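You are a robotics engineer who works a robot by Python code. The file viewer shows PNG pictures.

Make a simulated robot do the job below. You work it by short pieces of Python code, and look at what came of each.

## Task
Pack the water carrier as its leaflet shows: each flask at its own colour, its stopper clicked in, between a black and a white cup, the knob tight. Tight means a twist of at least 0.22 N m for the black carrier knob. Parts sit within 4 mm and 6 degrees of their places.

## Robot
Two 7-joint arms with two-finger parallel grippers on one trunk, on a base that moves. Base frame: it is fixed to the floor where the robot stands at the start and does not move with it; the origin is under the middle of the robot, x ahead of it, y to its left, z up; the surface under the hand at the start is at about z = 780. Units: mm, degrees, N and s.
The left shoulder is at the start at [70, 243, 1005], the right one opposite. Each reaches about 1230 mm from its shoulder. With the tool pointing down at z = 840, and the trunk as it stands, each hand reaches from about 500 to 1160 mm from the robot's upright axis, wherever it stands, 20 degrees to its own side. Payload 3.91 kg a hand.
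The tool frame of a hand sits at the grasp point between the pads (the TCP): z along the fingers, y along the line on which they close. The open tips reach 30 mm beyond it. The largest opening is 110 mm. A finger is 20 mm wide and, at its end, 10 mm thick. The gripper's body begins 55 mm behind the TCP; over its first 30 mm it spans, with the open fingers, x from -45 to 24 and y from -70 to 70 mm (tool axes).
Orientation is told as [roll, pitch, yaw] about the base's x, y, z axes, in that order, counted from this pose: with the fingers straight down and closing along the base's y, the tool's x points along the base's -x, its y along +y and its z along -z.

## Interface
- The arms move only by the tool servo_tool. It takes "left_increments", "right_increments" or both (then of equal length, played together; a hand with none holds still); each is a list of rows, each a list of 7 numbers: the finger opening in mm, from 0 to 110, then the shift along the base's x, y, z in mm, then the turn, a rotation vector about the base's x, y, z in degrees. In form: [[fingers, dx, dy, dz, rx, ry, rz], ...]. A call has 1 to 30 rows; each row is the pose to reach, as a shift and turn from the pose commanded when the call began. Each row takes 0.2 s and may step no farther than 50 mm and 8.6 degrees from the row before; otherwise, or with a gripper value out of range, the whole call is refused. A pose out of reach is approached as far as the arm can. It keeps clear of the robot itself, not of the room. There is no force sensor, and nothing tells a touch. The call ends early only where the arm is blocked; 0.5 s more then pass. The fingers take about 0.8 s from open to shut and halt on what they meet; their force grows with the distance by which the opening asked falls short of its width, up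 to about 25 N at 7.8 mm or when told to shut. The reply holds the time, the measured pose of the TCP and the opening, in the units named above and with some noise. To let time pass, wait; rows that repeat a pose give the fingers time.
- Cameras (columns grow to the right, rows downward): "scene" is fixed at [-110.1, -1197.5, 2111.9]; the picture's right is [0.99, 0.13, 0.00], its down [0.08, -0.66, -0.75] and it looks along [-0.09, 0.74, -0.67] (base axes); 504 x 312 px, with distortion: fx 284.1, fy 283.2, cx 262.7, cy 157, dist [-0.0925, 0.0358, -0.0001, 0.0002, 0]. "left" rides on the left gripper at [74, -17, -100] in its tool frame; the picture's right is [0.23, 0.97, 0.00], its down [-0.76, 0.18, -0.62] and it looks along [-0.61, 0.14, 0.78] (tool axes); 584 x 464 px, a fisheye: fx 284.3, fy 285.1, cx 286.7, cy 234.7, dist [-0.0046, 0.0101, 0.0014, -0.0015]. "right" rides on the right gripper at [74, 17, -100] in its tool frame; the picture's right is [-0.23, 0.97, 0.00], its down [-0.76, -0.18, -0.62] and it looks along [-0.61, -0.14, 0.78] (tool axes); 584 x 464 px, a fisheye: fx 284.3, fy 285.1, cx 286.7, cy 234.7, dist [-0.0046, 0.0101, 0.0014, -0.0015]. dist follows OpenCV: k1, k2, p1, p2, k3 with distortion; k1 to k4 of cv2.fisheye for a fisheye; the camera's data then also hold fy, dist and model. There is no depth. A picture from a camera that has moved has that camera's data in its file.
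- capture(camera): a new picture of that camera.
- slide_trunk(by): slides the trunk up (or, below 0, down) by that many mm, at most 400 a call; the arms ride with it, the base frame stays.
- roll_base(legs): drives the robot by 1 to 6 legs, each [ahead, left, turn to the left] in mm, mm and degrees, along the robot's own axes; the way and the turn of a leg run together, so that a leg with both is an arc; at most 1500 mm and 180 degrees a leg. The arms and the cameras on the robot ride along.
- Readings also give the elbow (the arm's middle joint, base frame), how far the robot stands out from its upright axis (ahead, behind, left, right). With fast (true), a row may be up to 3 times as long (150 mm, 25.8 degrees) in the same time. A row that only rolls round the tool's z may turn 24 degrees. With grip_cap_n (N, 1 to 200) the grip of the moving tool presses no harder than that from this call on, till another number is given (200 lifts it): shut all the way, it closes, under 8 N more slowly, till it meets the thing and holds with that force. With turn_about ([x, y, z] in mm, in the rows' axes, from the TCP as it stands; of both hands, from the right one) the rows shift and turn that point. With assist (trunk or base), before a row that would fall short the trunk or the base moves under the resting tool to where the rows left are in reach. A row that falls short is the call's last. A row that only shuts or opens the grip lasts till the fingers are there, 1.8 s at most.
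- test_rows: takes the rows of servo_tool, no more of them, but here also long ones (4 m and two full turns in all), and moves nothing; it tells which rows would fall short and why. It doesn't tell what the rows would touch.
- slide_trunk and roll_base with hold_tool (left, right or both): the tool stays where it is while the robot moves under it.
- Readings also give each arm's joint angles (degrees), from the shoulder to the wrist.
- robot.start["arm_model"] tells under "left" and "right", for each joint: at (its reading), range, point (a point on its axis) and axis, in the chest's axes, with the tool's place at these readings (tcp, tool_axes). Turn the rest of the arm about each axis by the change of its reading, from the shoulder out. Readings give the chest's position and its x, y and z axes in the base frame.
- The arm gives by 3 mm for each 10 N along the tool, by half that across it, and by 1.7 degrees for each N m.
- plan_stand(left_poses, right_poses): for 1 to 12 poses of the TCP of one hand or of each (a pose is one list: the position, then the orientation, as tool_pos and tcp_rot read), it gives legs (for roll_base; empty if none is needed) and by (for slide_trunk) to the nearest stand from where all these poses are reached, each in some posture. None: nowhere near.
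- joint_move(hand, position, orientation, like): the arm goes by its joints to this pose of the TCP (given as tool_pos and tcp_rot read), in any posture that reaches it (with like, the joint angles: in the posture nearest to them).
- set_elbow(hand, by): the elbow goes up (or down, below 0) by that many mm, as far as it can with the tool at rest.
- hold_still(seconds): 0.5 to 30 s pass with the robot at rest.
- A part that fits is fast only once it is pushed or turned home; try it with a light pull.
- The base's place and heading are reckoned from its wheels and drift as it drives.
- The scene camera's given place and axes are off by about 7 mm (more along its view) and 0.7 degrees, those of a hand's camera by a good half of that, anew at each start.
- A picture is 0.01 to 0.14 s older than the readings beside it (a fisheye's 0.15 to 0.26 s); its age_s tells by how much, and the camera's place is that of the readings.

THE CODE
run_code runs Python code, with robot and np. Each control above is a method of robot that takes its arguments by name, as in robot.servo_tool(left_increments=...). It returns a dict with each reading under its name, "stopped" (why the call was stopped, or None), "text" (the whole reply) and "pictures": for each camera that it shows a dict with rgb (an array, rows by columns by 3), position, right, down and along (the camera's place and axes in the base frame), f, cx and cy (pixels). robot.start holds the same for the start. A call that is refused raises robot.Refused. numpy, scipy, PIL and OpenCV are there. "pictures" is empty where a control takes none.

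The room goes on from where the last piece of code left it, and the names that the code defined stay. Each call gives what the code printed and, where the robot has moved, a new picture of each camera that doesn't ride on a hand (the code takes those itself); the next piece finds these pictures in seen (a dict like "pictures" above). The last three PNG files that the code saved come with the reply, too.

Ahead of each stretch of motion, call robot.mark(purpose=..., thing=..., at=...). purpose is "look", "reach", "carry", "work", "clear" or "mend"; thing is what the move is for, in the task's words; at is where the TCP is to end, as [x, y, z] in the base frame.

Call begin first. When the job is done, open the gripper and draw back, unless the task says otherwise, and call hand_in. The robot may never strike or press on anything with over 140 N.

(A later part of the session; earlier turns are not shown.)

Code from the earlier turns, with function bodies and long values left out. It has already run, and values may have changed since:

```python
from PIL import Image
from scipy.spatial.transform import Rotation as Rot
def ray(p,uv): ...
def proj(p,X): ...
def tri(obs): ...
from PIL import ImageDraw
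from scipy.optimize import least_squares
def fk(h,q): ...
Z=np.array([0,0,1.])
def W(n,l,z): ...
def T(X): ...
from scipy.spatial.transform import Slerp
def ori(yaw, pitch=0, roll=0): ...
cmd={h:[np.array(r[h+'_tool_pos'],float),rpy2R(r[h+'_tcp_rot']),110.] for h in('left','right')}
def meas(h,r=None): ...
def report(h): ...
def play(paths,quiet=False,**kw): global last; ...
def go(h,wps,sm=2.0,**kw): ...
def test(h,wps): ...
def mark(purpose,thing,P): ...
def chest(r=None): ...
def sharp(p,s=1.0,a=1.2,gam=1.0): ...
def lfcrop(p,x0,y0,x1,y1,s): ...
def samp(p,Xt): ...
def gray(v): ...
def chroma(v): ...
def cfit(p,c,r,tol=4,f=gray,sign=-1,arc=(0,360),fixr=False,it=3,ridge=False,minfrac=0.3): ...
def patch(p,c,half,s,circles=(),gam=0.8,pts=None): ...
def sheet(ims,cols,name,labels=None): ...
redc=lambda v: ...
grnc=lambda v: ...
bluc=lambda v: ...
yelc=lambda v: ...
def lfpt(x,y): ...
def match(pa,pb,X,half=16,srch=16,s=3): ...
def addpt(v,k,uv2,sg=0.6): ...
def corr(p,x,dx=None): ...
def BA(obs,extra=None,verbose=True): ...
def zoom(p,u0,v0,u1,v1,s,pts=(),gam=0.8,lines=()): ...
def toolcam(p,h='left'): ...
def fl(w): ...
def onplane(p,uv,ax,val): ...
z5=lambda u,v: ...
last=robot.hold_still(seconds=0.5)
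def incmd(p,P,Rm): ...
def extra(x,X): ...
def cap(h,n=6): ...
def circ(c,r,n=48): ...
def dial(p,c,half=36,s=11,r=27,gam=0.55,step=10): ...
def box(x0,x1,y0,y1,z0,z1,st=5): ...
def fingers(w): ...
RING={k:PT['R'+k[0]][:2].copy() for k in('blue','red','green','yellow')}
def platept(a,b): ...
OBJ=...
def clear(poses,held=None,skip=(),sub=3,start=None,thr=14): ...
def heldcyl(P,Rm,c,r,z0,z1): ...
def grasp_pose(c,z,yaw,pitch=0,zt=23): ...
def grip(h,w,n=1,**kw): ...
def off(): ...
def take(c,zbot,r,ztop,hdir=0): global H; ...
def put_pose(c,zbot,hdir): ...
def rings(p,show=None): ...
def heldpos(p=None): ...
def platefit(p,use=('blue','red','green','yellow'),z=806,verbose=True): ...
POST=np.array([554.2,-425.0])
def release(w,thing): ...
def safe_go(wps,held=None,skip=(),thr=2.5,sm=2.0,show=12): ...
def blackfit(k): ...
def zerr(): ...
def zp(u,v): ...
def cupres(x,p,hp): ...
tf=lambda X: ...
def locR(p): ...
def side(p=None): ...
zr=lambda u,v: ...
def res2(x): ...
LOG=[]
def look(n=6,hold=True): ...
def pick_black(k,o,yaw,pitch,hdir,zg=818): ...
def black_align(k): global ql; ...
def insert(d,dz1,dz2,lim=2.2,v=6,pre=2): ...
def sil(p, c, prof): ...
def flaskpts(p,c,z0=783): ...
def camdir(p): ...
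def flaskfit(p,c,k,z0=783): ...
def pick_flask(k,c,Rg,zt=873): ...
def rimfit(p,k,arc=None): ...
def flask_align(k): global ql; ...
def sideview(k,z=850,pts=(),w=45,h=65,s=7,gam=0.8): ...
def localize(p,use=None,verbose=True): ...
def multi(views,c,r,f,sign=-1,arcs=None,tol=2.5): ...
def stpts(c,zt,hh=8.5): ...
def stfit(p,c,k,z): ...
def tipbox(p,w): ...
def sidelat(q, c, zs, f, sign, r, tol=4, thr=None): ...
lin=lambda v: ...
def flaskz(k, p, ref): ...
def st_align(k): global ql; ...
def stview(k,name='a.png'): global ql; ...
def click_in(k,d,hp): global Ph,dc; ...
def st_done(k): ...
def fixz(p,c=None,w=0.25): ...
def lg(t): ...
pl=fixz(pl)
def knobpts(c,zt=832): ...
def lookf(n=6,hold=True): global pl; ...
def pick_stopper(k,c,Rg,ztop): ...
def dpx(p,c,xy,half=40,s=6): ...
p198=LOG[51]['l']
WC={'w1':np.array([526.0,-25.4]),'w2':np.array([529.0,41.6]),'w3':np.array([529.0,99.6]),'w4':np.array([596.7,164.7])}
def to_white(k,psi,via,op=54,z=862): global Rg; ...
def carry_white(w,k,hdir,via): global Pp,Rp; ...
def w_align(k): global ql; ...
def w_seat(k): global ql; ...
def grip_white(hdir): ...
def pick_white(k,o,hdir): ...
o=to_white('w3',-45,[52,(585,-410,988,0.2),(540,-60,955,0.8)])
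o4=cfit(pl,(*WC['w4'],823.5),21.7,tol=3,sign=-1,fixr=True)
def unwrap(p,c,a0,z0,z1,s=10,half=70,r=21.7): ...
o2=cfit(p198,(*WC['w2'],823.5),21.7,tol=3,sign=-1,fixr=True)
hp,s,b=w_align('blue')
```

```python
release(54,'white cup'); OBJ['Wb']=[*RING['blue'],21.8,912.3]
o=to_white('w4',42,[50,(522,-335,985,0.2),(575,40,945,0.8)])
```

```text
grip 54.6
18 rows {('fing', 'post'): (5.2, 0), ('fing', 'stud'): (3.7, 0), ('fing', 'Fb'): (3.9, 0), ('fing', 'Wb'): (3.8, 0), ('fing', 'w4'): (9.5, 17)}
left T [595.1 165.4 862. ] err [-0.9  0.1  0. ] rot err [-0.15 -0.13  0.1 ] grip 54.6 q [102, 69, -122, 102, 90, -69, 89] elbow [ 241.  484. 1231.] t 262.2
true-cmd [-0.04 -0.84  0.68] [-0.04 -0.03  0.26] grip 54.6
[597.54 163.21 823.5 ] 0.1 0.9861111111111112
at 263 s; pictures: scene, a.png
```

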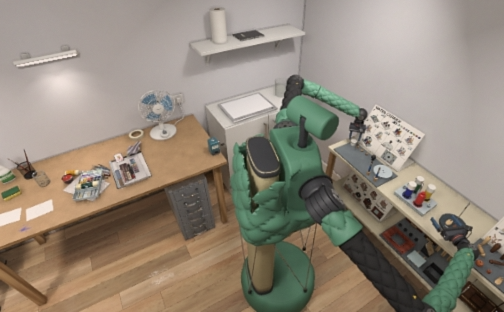

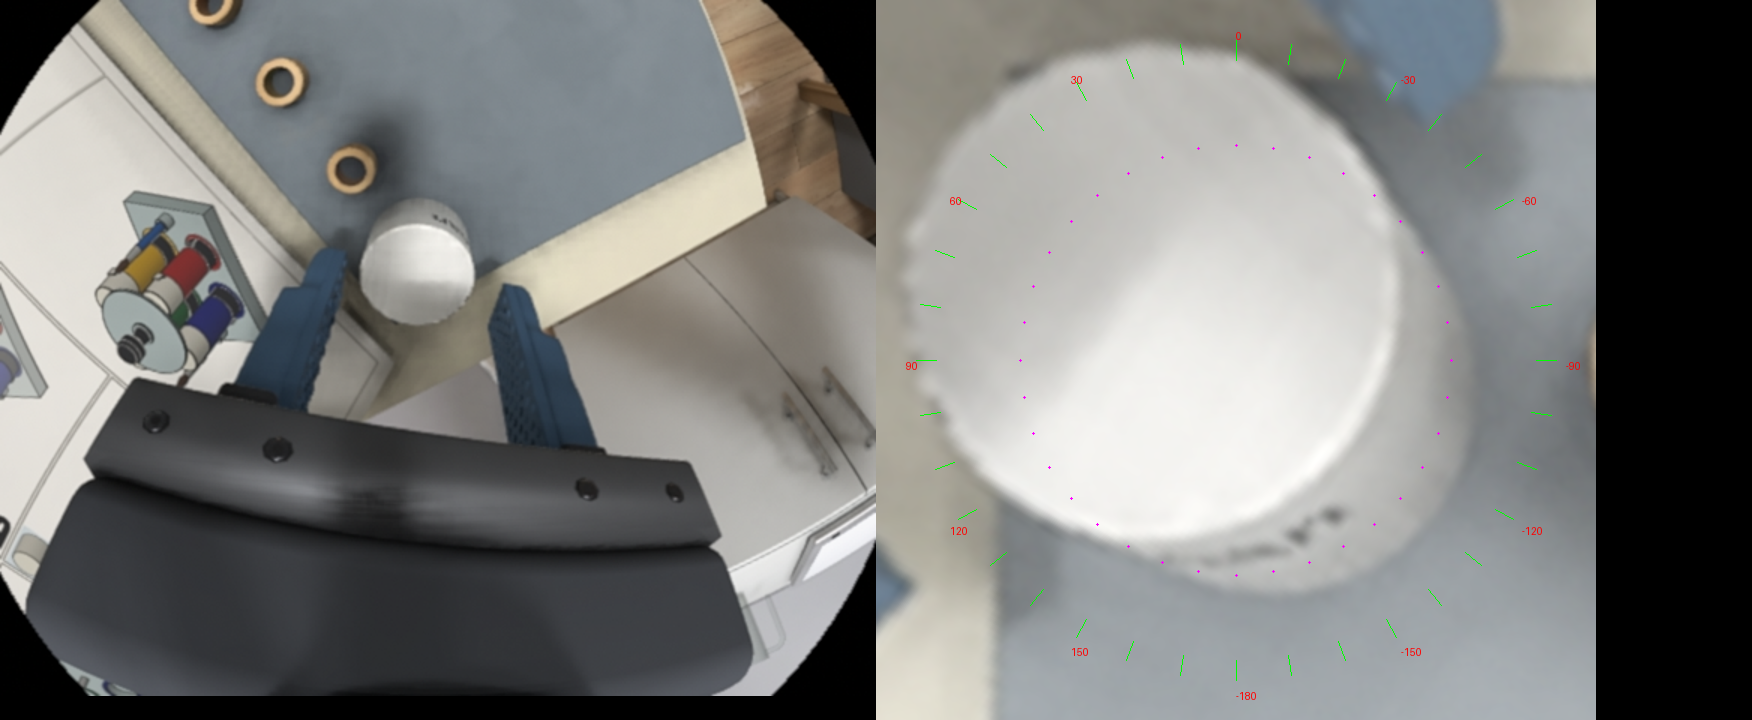

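```python
cc=pick_white('w4',o,1.5)
carry_white('w4','red',-88,[(590,110,935,0.15),(545,-240,992,0.65),(522,-400,990,0.9)])
hp,s,b=w_align('red')
```

```text
left T [597.9 163.7 832.6] err [ 0.6 -0.7  0.1] rot err [-0.14  0.01  0.1 ] grip 54.6 q [100, 68, -121, 100, 90, -67, 89] elbow [ 250.  478. 1222.] t 263.6
grip 43.4
true-cmd [1.79 1.1  1.01] [0.06 0.2  0.15] grip 43.4
top [ 0.42 -0.32] 0.15 foot (array([ 0.31, -0.31]), np.float64(0.1))
in hand [-0.13 -0.58 40.63]
21 rows {('fing', 'sb'): (10.5, 0), ('held', 'Fr'): (7.2, 20), ('fing', 'stud'): (11.5, 20)}
left T [ 517.4 -463.4  940.7] err [-0.  -0.1 -0.1] rot err [ 0.28 -0.01 -0.1 ] grip 43.4 q [98, 14, -108, 86, 99, -75, 38] elbow [ 430.   23. 1265.] t 270.6
true-cmd [-0.45 -0.23  0.2 ] [0.29 0.05 0.02] grip 43.4
 localize [('b', 42), ('r', 43), ('g', 18), ('y', 12)] [0.8  0.62 0.29] [ 0.01 -0.03  0.14] dr -0.07 mad 0.09 tool-cmd [0.52 0.56 1.04]
held [0.93 2.07] z 901.2 top (array([-2.11, -0.86]), 0.53) rim (array([0.74, 2.37]), 0.1) shoulder (array([-0.68,  1.37]), 0.08)
at 271 s; pictures: scene, g.png, a.png
```

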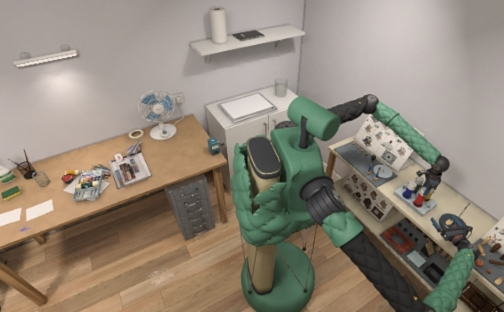

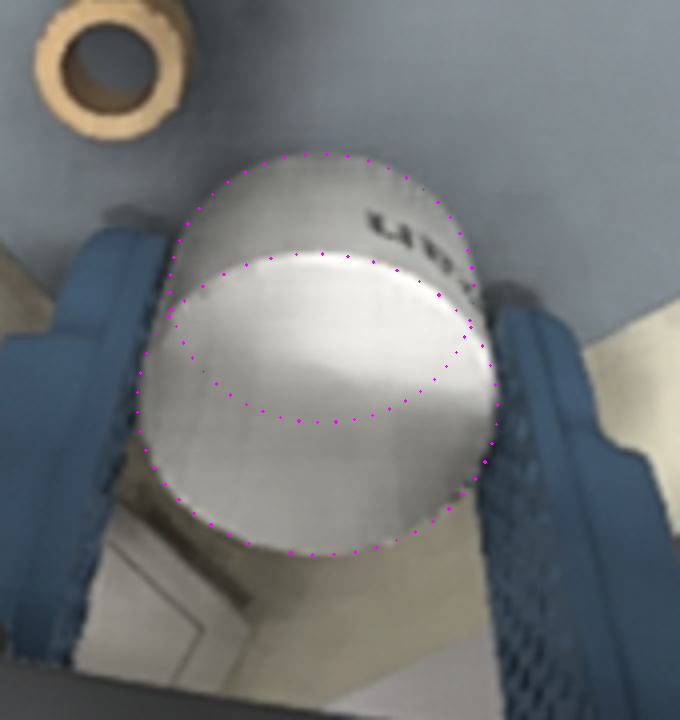

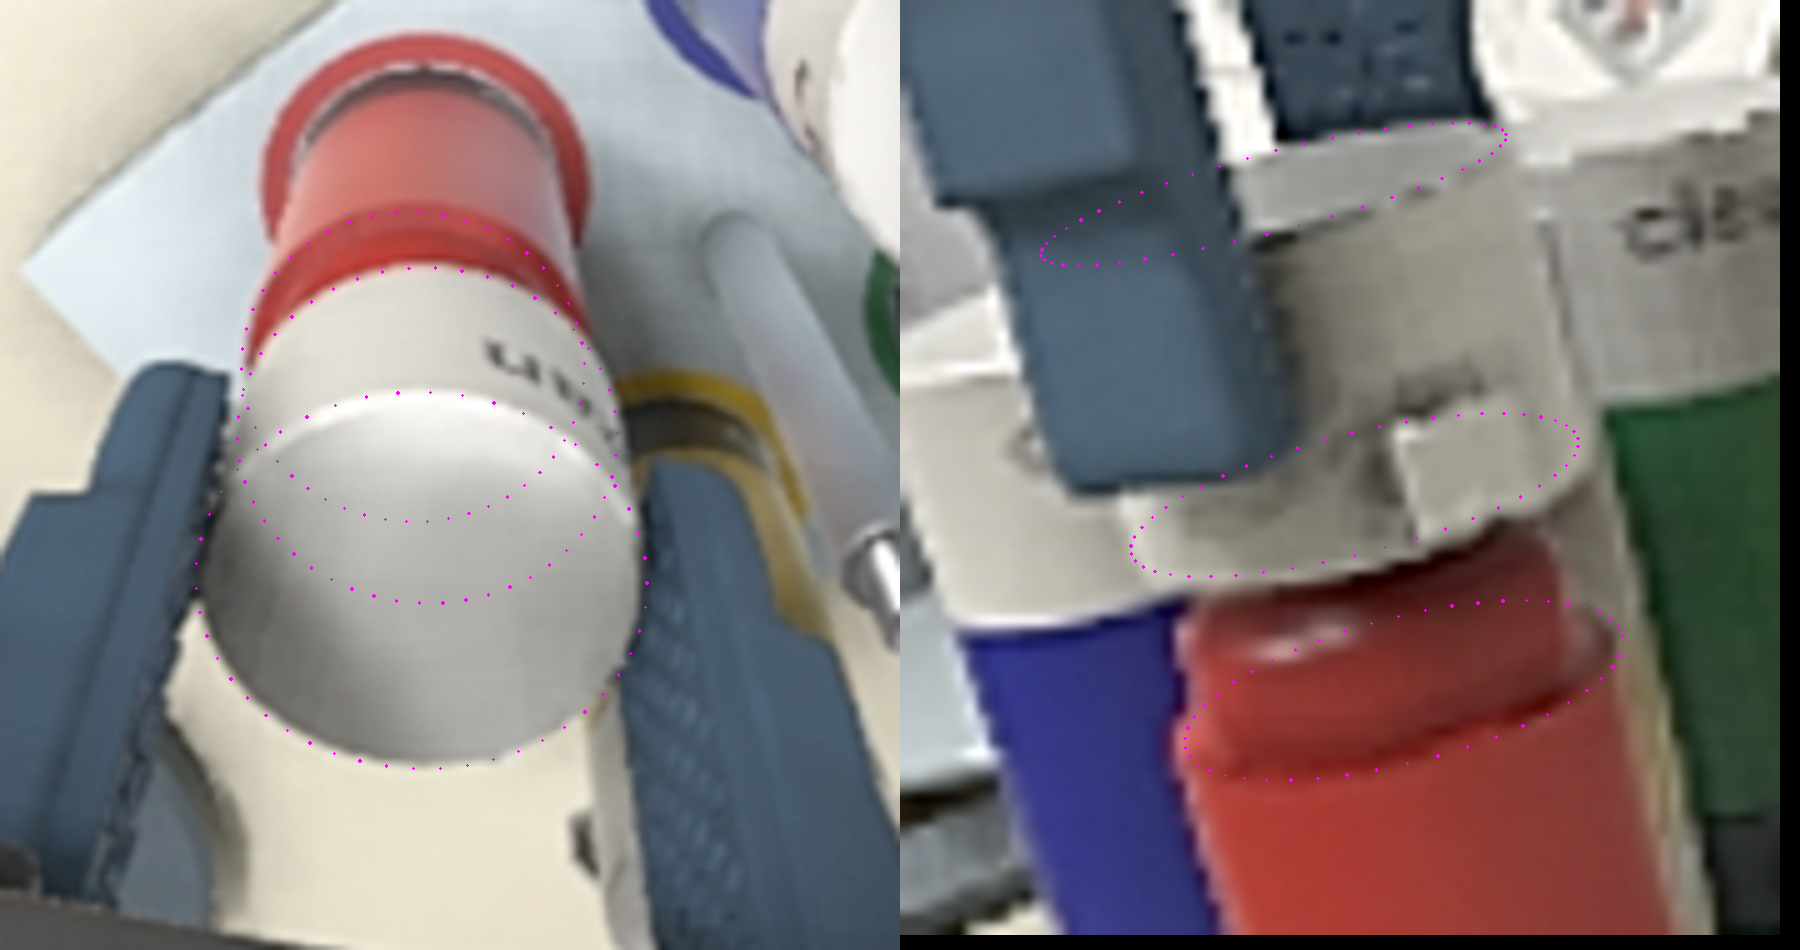

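```python
insert([-1.5,-0.9],12,hp[2]-880.6,v=8)
w_seat('red')
```

```text
left T [ 517.  -464.3  929.4] err [ 1.1 -0.   0.6] rot err [ 0.28 -0.01 -0.1 ] grip 43.4 q [97, 14, -108, 86, 98, -74, 38] elbow [ 431.   19. 1258.] t 272.2
left T [ 515.5 -464.5  921.9] err [-0.4 -0.3  1.7] rot err [ 0.14 -0.01 -0.1 ] grip 43.4 q [96, 14, -108, 86, 97, -74, 38] elbow [ 432.   19. 1250.] t 273.0
true-cmd [ 0.17 -0.6   1.76] [0.22 0.27 0.02] grip 43.4
 localize [('b', 42), ('r', 43), ('g', 17), ('y', 14)] [0.14 0.16 0.77] [ 0.01 -0.07  0.02] dr -0.07 mad 0.09 tool-cmd [ 0.45 -0.39  2.59]
held [-0.79  0.27] z 882.1
at 273 s; pictures: scene, a.png
```

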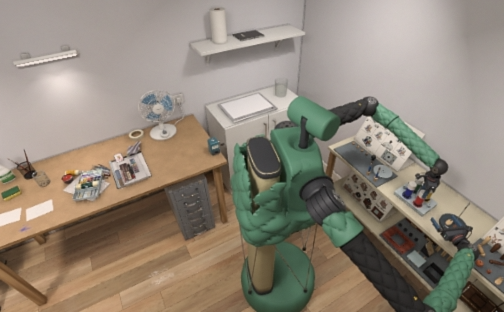

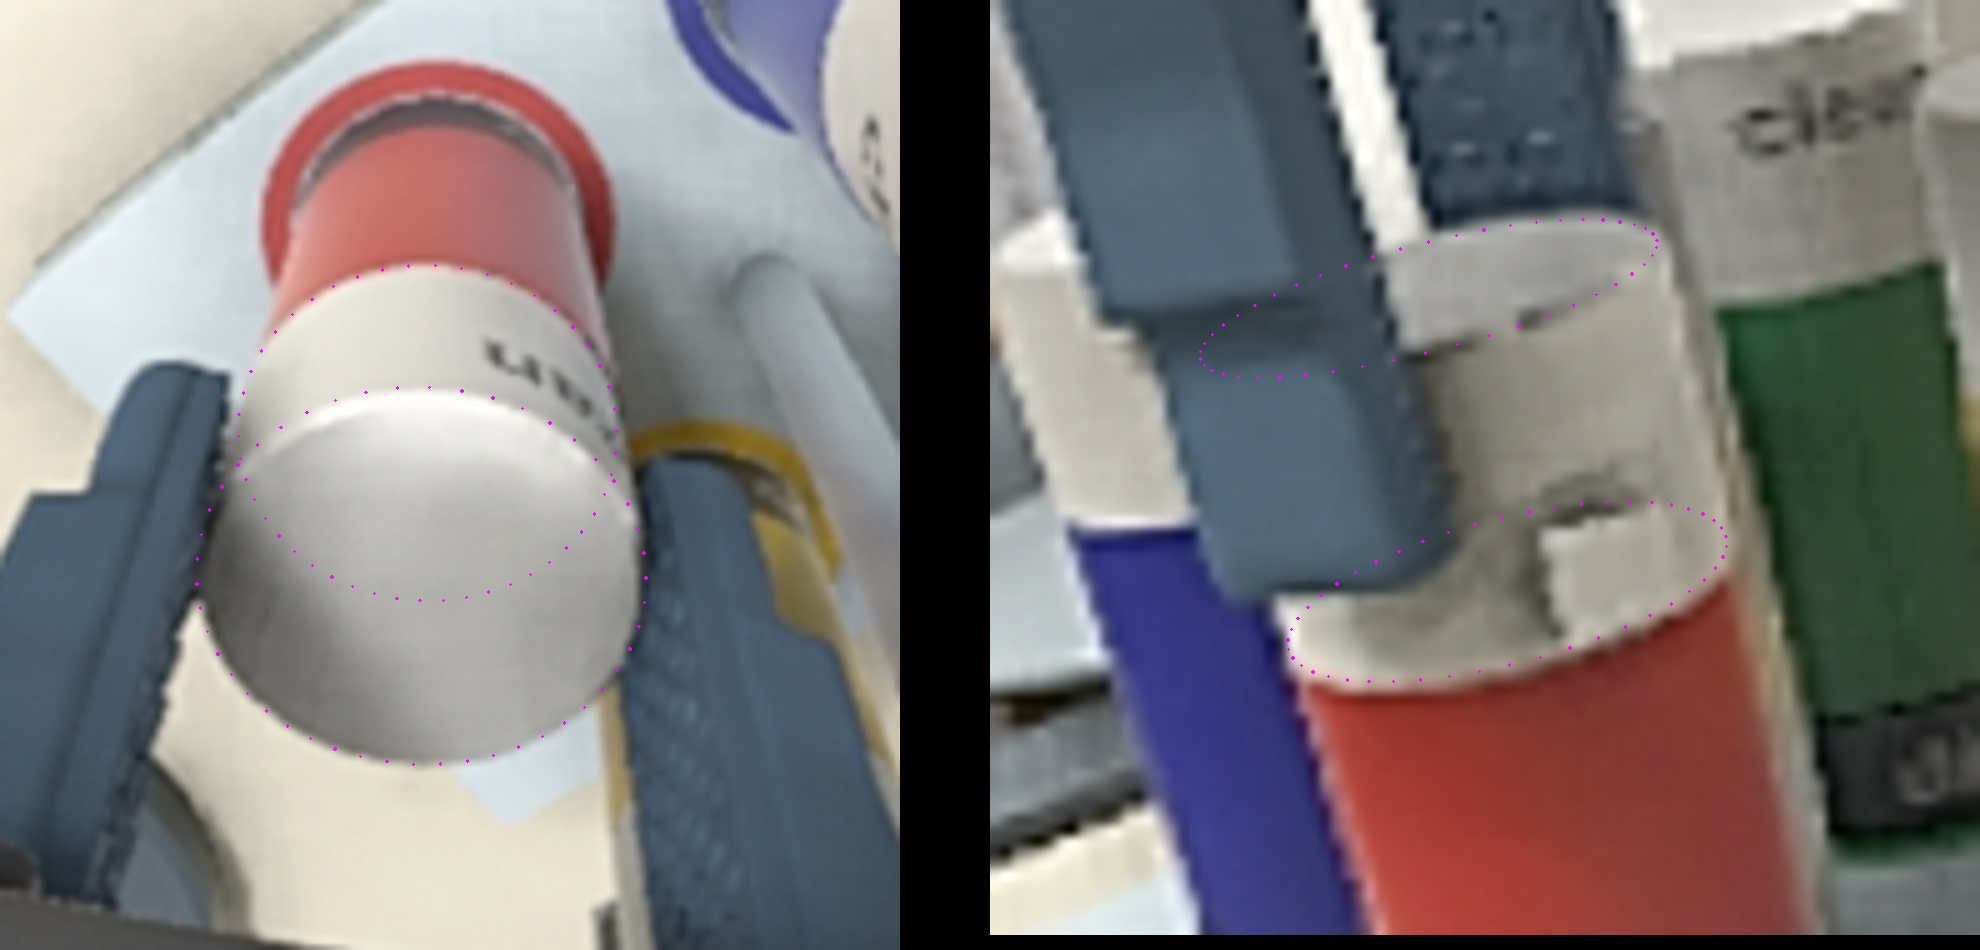

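```python
release(54,'white cup'); OBJ['Wr']=[*RING['red'],21.8,912.3]
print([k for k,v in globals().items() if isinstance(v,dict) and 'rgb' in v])
DC=np.array([554,-159.]); 
c=[]
for i,e in enumerate(LOG):
    p=e['l']; X=W(*DC,805); uv=proj(p,X); D=np.linalg.norm(X-p['position'])
    if 20<uv[0]<560 and 20<uv[1]<300 and (X-p['position'])@p['along']>0: c.append((i,D.round(),uv.round().tolist(),T(p['position']).round().tolist()))
for x in c: print(x)
```

```text
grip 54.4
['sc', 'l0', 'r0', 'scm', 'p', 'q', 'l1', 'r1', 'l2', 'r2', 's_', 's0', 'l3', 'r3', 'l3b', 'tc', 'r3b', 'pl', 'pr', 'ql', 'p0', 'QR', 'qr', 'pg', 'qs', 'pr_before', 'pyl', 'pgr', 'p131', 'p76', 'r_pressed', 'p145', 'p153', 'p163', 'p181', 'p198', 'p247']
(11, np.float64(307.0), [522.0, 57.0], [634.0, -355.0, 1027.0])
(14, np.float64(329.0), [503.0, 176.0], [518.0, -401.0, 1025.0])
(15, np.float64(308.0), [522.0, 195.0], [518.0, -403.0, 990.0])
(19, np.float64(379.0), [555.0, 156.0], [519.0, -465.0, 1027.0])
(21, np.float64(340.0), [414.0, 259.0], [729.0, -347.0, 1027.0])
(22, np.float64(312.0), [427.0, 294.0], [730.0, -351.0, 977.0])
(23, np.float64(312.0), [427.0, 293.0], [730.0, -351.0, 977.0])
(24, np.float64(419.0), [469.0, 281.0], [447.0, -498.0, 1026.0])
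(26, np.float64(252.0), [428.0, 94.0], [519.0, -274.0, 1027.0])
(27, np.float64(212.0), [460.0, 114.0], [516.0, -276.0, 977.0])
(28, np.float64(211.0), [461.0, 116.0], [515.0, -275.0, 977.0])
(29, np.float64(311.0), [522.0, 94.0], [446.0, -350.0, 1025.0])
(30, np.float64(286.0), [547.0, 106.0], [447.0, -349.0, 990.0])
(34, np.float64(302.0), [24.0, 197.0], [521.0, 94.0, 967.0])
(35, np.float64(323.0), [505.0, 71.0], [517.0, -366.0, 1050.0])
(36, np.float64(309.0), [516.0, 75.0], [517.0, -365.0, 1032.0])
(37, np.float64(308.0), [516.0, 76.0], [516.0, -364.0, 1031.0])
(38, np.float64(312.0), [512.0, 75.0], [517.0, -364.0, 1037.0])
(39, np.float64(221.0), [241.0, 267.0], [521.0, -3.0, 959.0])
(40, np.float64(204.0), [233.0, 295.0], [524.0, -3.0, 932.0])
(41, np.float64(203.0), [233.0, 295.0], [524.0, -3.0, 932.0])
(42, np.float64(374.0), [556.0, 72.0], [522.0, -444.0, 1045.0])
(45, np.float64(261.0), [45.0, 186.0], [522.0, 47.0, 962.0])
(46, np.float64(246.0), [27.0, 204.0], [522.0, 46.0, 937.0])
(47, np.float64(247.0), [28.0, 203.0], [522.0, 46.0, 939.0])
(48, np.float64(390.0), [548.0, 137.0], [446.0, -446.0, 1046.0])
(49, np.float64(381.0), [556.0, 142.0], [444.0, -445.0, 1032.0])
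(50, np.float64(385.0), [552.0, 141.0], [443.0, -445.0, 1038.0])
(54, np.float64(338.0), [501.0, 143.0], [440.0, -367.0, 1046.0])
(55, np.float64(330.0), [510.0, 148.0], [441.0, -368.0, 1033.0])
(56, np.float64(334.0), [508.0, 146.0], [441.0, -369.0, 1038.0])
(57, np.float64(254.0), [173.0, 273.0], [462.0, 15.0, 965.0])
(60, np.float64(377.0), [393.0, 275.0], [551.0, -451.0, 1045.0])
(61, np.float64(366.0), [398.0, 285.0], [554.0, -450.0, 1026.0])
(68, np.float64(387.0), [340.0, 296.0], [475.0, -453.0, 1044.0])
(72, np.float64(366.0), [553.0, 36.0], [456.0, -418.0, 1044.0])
at 274 s; pictures: scene
```

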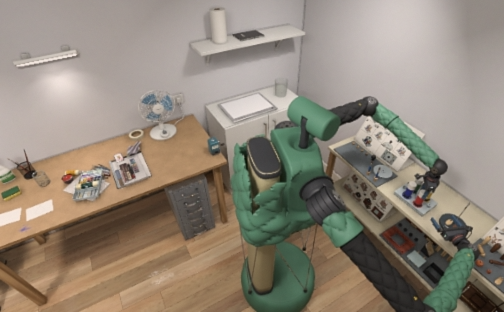

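```python
def zc(p,X,w,h,s,pts=(),gam=0.8):
    u,v=proj(p,W(*X)).astype(int); return zoom(p,max(0,u-w),max(0,v-h),min(584,u+w),min(464,v+h),s,pts,gam)
pts=circ([*DC,804.5],62)+circ([*DC,808.3],14,16)
look(4,False)
sheet([zc(LOG[27]['l'],(*DC,805),95,85,5,pts,1.1),zc(LOG[39]['l'],(*DC,805),95,75,5,pts,1.1),zc(LOG[22]['l'],(*DC,805),68,55,7,pts,1.1),zc(side(LOG[13]['r']),(*DC,800),50,35,9,pts,1.0)],2,'a.png')
```

```text
true-cmd [-0.26  0.22  0.32] [ 0.02 -0.2   0.07] grip 54.4
at 274 s; pictures: a.png
```

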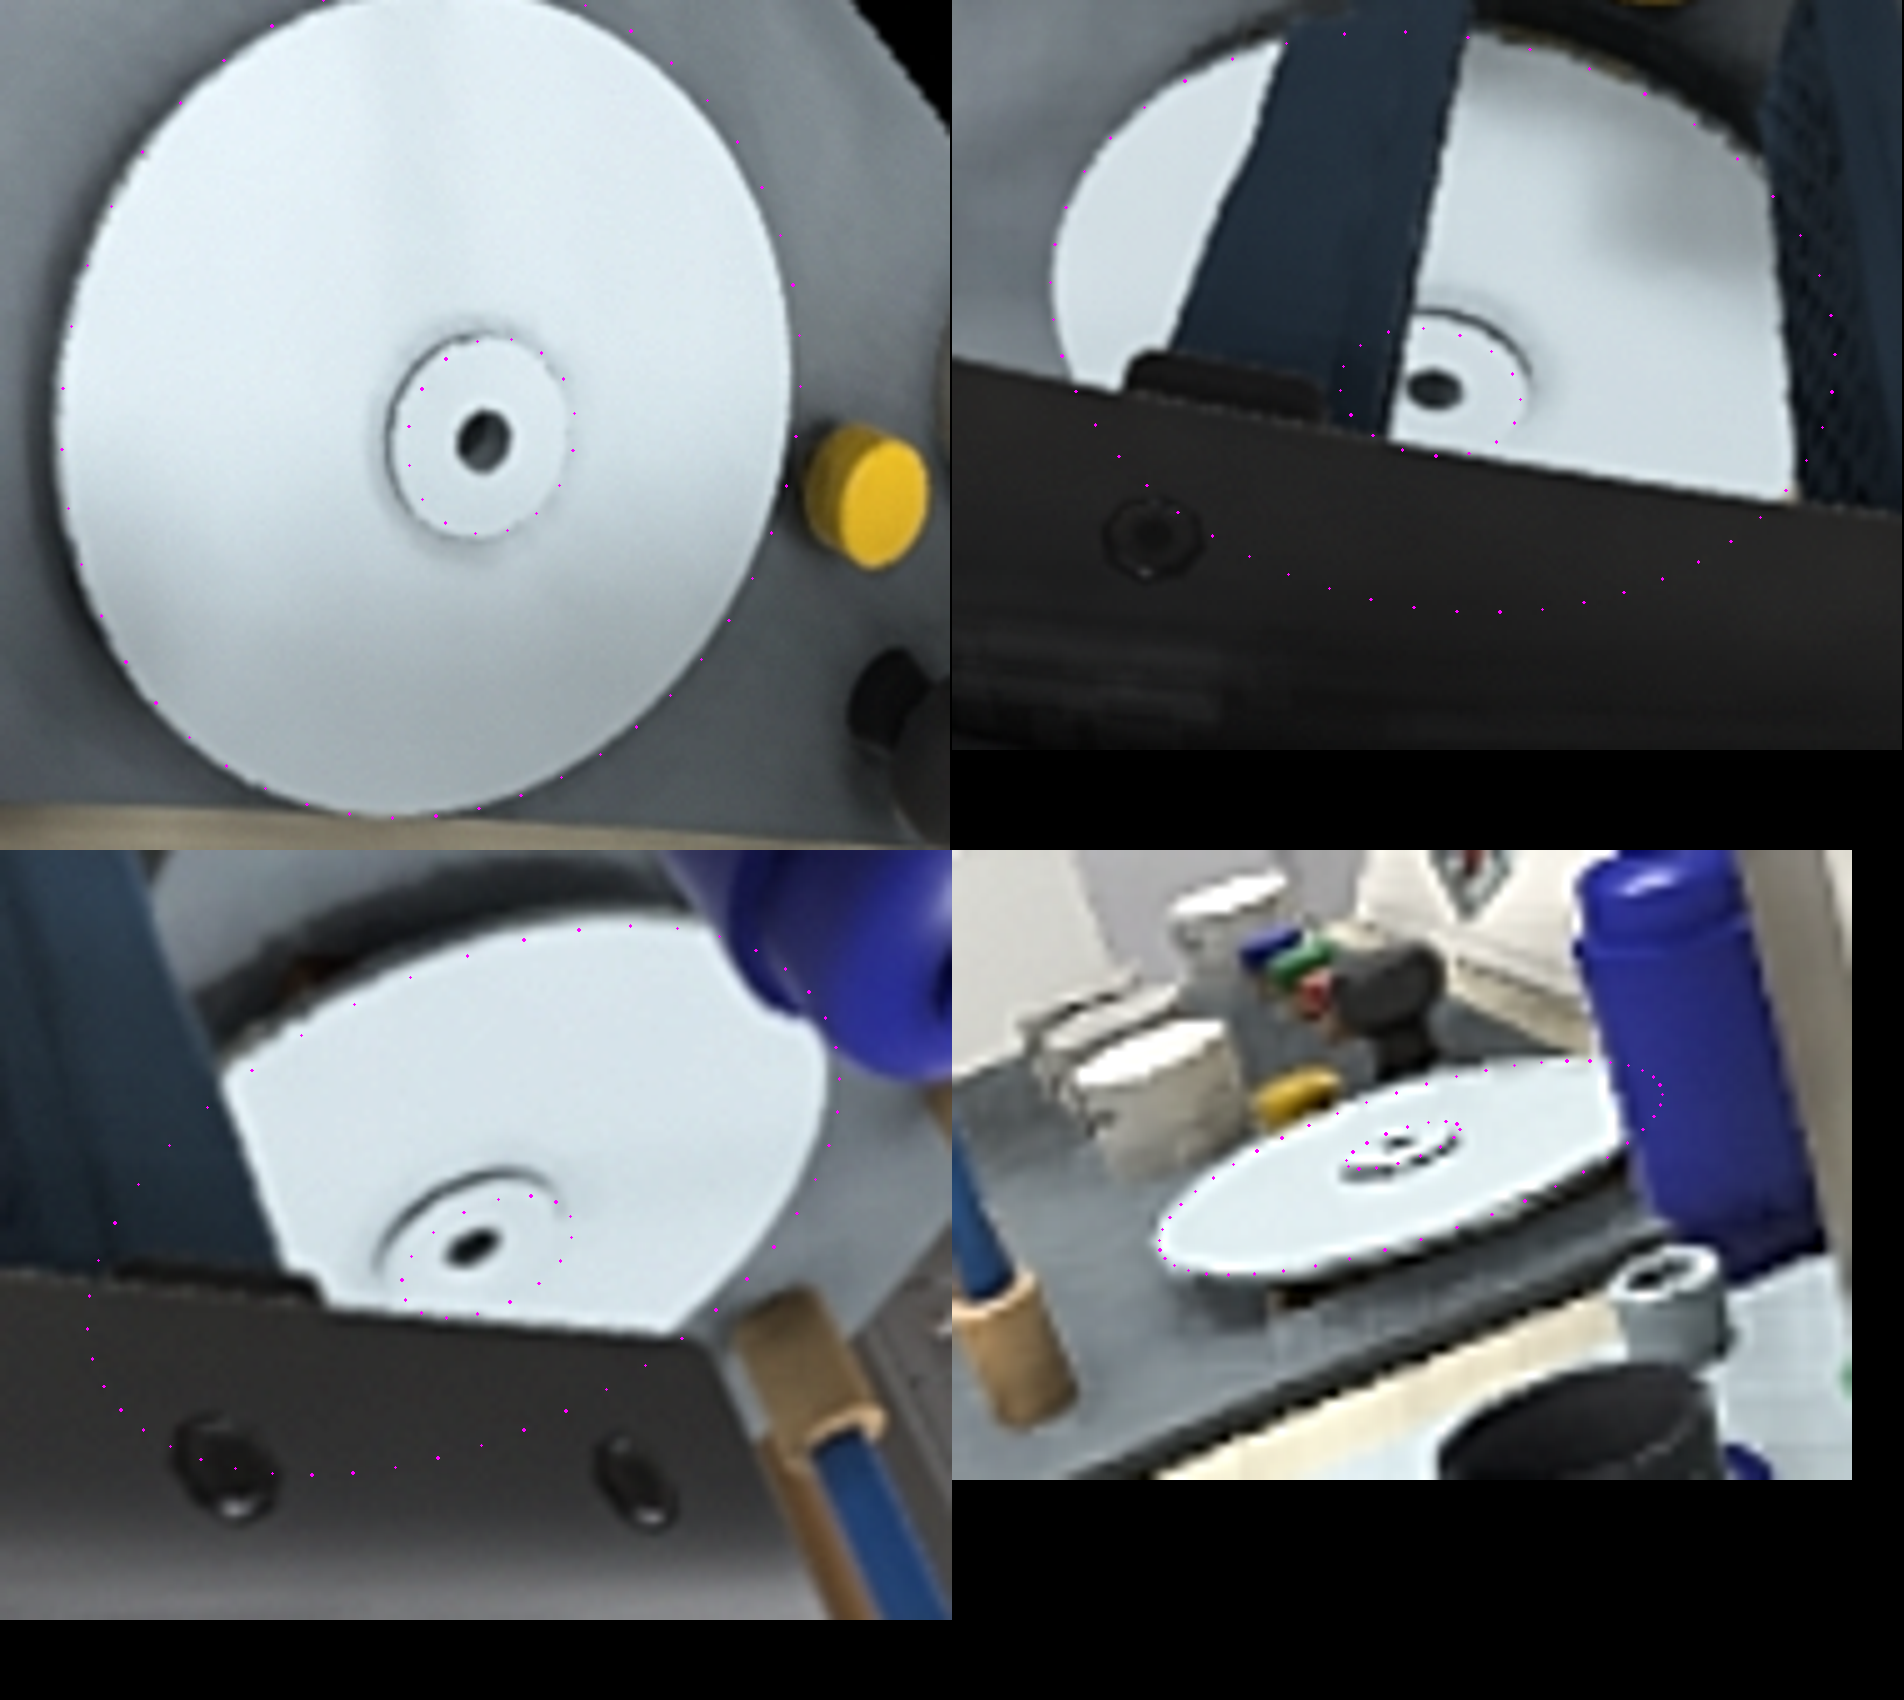

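```python
obs=[]
for i in (26,27,28,39,21,22,23,34,45,29):
    p=LOG[i]['l']; u,v=proj(p,W(*DC,807)); u0,v0=int(u)-9,int(v)-9
    g=p['rgb'][v0:v0+19,u0:u0+19].astype(float).mean(2); w=np.clip(np.percentile(g,75)*0.6-g,0,None)
    from scipy import ndimage as ndi
    lab,n=ndi.label(w>0); 
    if n==0: continue
    cs=[ndi.center_of_mass(w,lab,k+1) for k in range(n)]; k=np.argmin([np.hypot(c[0]-9,c[1]-9) for c in cs])
    if np.hypot(cs[k][0]-9,cs[k][1]-9)<5 and (lab==k+1).sum()<150: obs.append((p,np.array([u0+cs[k][1],v0+cs[k][0]]))); print(i,obs[-1][1].round(1),(lab==k+1).sum())
X,e=tri(obs); print(T(X).round(2),e)
for z in (802,804,806):
    print(z,[ (lambda o:(o['c'][:2].round(1).tolist(),round(o['r'],1),round(o['mad'],2)))(cfit(LOG[i]['l'],(*DC,z),62,tol=3,sign=-1)) for i in (26,27,39)])
for psi in (-25,-47,-70,-90):
    pz=[W(*DC,834),ori(psi),42]; print(psi,clear([pz],start=pz,skip=('disc','boss'),thr=40))
```

```text
26 [428.   96.3] 72
27 [460.  115.3] 100
28 [461.9 117.3] 102
39 [236.3 268.2] 134
21 [412.9 259.6] 24
22 [426.1 294.3] 24
23 [426.6 294.3] 25
34 [ 20.5 201.7] 31
45 [ 44.1 190.4] 49
29 [523.2  94. ] 38
[ 554.85 -159.66  807.32] [array([-0.1, -1.1]), array([0.6, 0.5]), array([-0.5,  0.8]), array([4.7, 2.3]), array([ 1.7, -0. ]), array([1.4, 0.5]), array([0.9, 0. ]), array([ 2.3, -2.6]), array([-0.3, -1.4]), array([0.4, 1.7])]
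802 [([556.4, -158.3], np.float64(62.3), np.float64(0.1)), ([555.3, -158.7], np.float64(62.0), np.float64(0.11)), ([554.1, -160.5], np.float64(62.4), np.float64(0.28))]
804 [([556.1, -159.3], np.float64(61.8), np.float64(0.1)), ([554.9, -160.1], np.float64(61.3), np.float64(0.1)), ([553.8, -158.3], np.float64(61.6), np.float64(0.29))]
806 [([555.7, -160.3], np.float64(61.2), np.float64(0.1)), ([554.4, -161.4], np.float64(60.6), np.float64(0.11)), ([553.4, -156.4], np.float64(60.8), np.float64(0.27))]
-25 {('body', 'b1'): (19.3, 0), ('body', 'b2'): (3.0, 0), ('fing', 'mat'): (16.0, 0)}
-47 {('body', 'b1'): (17.7, 0), ('body', 'b2'): (-0.5, 0), ('fing', 'mat'): (16.0, 0)}
-70 {('body', 'b1'): (28.4, 0), ('body', 'b2'): (24.4, 0), ('fing', 'mat'): (16.0, 0)}
-90 {('body', 'b1'): (25.4, 0), ('body', 'b2'): (24.3, 0), ('fing', 'mat'): (16.0, 0)}
at 274 s; pictures: none, as the robot has not moved
```

```python
DC=np.array([554.6,-159.3]); OBJ['disc'][:2]=DC; OBJ['boss']=[*DC,15,807.5]
P0=cmd['left'][0].copy(); Rg=ori(-80); Ph=W(*DC,846); sl=Slerp([0,1],Rot.from_matrix([cmd['left'][1],Rg]))
mark('reach','round plate',W(*DC,833.5))
safe_go([(P0+W(0,0,52),None,None,30),(W(525,-420,985),sl(0.25).as_matrix(),50),(W(552,-250,975),sl(0.85).as_matrix(),42),(Ph+W(0,-6,70),Rg,42,40),(Ph+W(0,0,20),Rg,42,28),(Ph,Rg,42,14)],sm=1.6)
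lookf(8); 
o=cfit(pl,(*DC,804),61.6,tol=3,sign=-1); print(o['c'],o['r'],o['mad'],o['n'])
oh=cfit(pl,(*DC,806.5),4.5,tol=2.5,sign=1); print(oh['c'],oh['r'],oh['mad'])
sheet([Image.fromarray(pl['rgb']).resize((876,696)),zc(pl,(*DC,806),45,40,11,(),1.2)],2,'a.png'); pdisc=pl
```

```text
14 rows {('fing', 'post'): (5.5, 0), ('fing', 'stud'): (4.8, 0), ('fing', 'Fr'): (5.2, 0), ('fing', 'Wr'): (4.8, 1), ('fing', 'boss'): (10.4, 13), ('fing', 'disc'): (11.0, 13)}
left T [ 553.5 -158.9  846.3] err [-1.1  0.4  0.3] rot err [0.06 0.21 0.2 ] grip 42.2 q [95, 43, -114, 103, 89, -69, -5] elbow [ 387.  287. 1219.] t 277.7
true-cmd [ 0.2  -0.52  2.93] [-0.18  0.17  0.27] grip 42.2
[ 555.15482643 -158.40111906  804.        ] 61.95059223400866 0.10062963816073278 0.7083333333333334
[ 555.25274257 -159.04464985  806.5       ] 4.538689874323825 0.09333136509732132
at 278 s; pictures: scene, a.png
```

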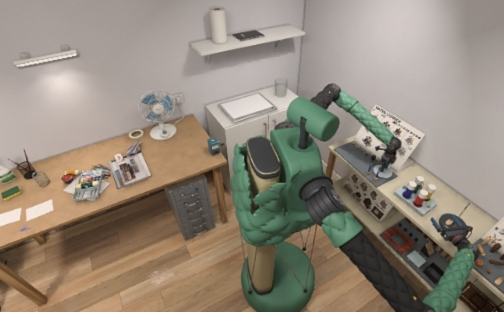

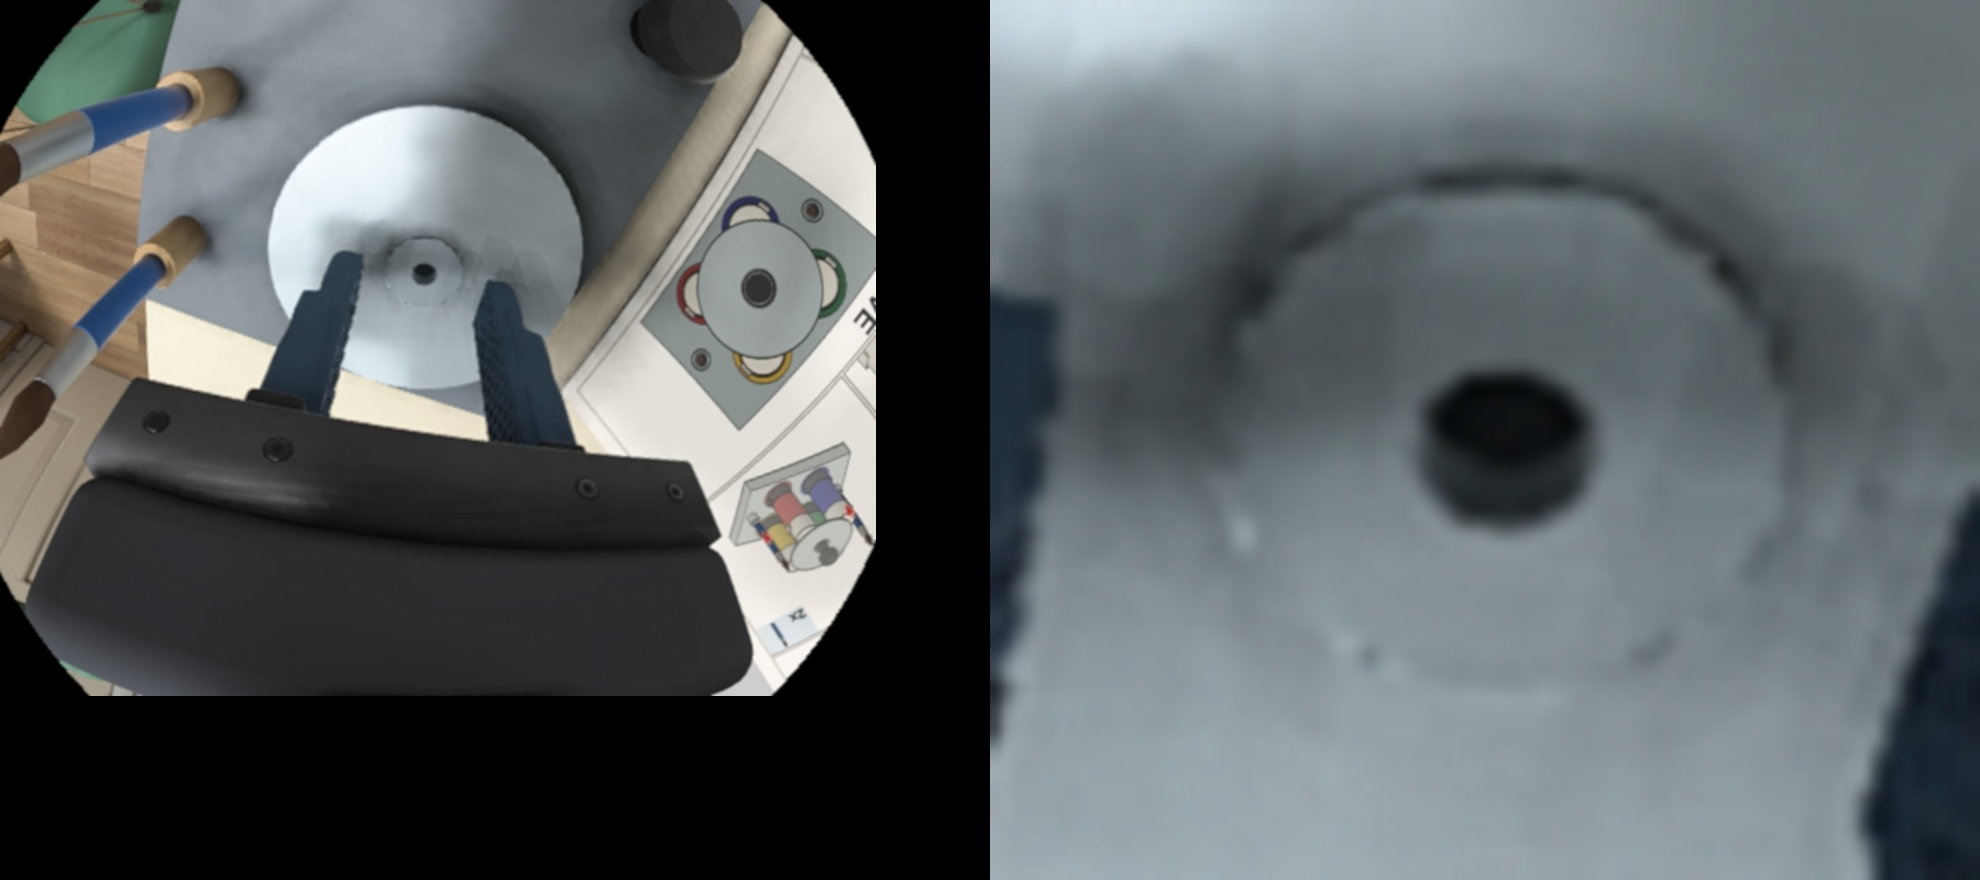

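```python
c=np.array([555.15,-158.4]); d=off(); d[2]=0; print(T(d))
Pg=W(*c,831.8)-d+0.5*Rg[:,1]
go('left',[(Pg+5*Z,None,38,9),(Pg,None,38,4)],0.8)
print('zerr',zerr())
look(4); 
oh=cfit(pl,(*c,807.5),4.5,tol=2.5,sign=1); print(oh['c'],oh['r'],oh['mad'],T(pl['tP']))
sheet([zc(pl,(*c,806),60,50,8,(),1.0),zc(side(),(*DC,810),50,45,9,(),1.0)],2,'a.png')
```

```text
[ 0.20103634 -0.5179637   0.        ]
left T [ 556.2 -156.1  832.7] err [0.8 1.7 0.9] rot err [-0.13  0.18 -0.2 ] grip 38.1 q [94, 43, -114, 102, 88, -68, -5] elbow [ 388.  286. 1214.] t 279.3
zerr 0.900000000000091
true-cmd [-0.91 -0.74  2.6 ] [-0.14  0.15  0.  ] grip 38.1
[ 554.04470847 -159.52803434  807.5       ] 4.542090905944111 0.09259985068030341 [ 554.53199006 -158.53896486  834.39880673]
at 280 s; pictures: scene, a.png
```

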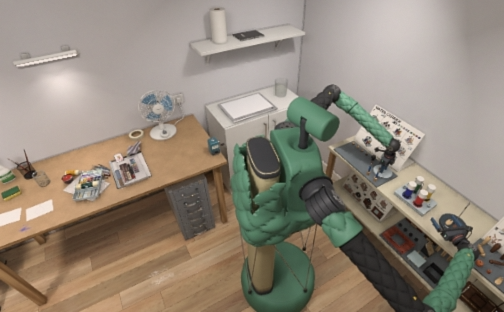

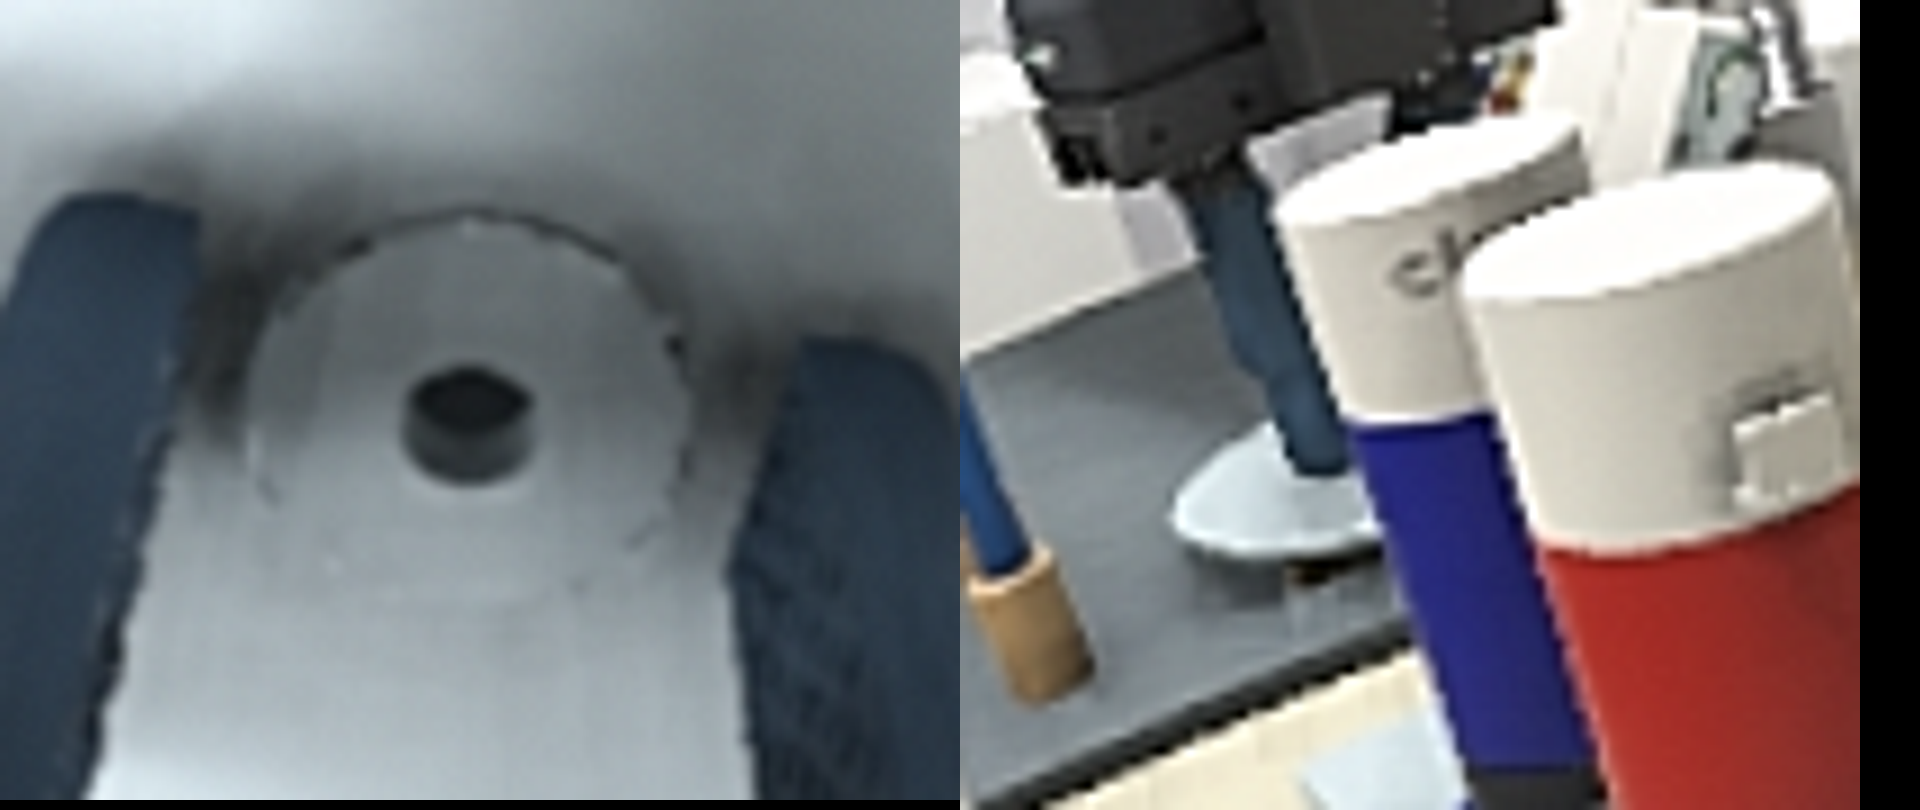

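```python
def discpose(p,c,z,r=61.9,full=False):
    o=cfit(p,(*c,z),r,tol=3.5,sign=-1,minfrac=0.5); pts=o['pts']; ok=np.abs(np.linalg.norm(pts-o['c'][:2],axis=1)-o['r'])<0.6
    UV=np.array([proj(p,W(*q,z)) for q in pts[ok]]); D=ray(p,UV)@p['tR']; O=(p['position']-p['tP'])@p['tR']
    def f(x):
        n=np.array([x[3],x[4],1.]) if full else np.array([0,0,1.]); t=((x[:3]-O)@n)/(D@n); return np.r_[np.linalg.norm(O+D*t[:,None]-x[:3],axis=1)-r,x[3:]*0.1]
    s=least_squares(f,[0,0,30,0,0],loss='cauchy',f_scale=0.3); return s.x[:3].round(2),np.degrees(s.x[3:]).round(2),int(ok.sum()),np.median(np.abs(s.fun)).round(2)
print(discpose(pdisc,c,804),discpose(pdisc,c,804,full=True)); print(discpose(pl,c,804),discpose(pl,c,804,full=True))
```

```text
(array([ 1.47,  0.69, 43.33]), array([0., 0.]), 50, np.float64(0.12)) (array([ 1.46,  0.81, 43.18]), array([ 0.17, -0.43]), 50, np.float64(0.06))
(array([-0.65, -0.52, 30.16]), array([0., 0.]), 46, np.float64(0.1)) (array([-0.63, -0.37, 30.21]), array([-0.07, -0.47]), 46, np.float64(0.07))
at 280 s; pictures: none, as the robot has not moved
```

```python
grip('left',0,grip_cap_n=20); print(last['text'][:200])
if not 26<last['left_gripper_width']<33: raise RuntimeError('missed')
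mark('carry','round plate',W(*POST,946))
go('left',[(cmd['left'][0]+10*Z,None,None,4)],0.8)
lookf(6); t=T(pl['tP'])
print(discpose(pl,t[:2],t[2]-30.2),discpose(pl,t[:2],t[2]-30.2,full=True))
sheet([zc(pl,(*t[:2],t[2]-28),60,50,8,(),1.0),zc(side(),(*DC,810),50,45,9,(),1.0)],2,'a.png')
```

```text
grip 28.5
clock: 280.7
left_tool_pos: [536.7, 213.4, 832.6]
left_tcp_rot: [0.0, 0.2, -42.6]
left_gripper_width: 28.5
left_joint angles: [94.2, 42.5, -114.2, 102.3, 88.1, -68.3, -5.0]
left_elbow: [137.4, 462.9, 
left T [ 554.5 -156.6  841.2] err [-0.9  1.2 -0.6] rot err [0.18 0.13 0.  ] grip 28.5 q [95, 43, -114, 103, 88, -69, -5] elbow [ 389.  283. 1217.] t 281.7
true-cmd [-0.06 -1.25  1.99] [0.15 0.05 0.09] grip 28.5
(array([-0.59, -0.3 , 29.86]), array([0., 0.]), 42, np.float64(0.08)) (array([-0.49, -0.05, 30.35]), array([-0.21, -0.99]), 42, np.float64(0.05))
at 282 s; pictures: scene, a.png
```

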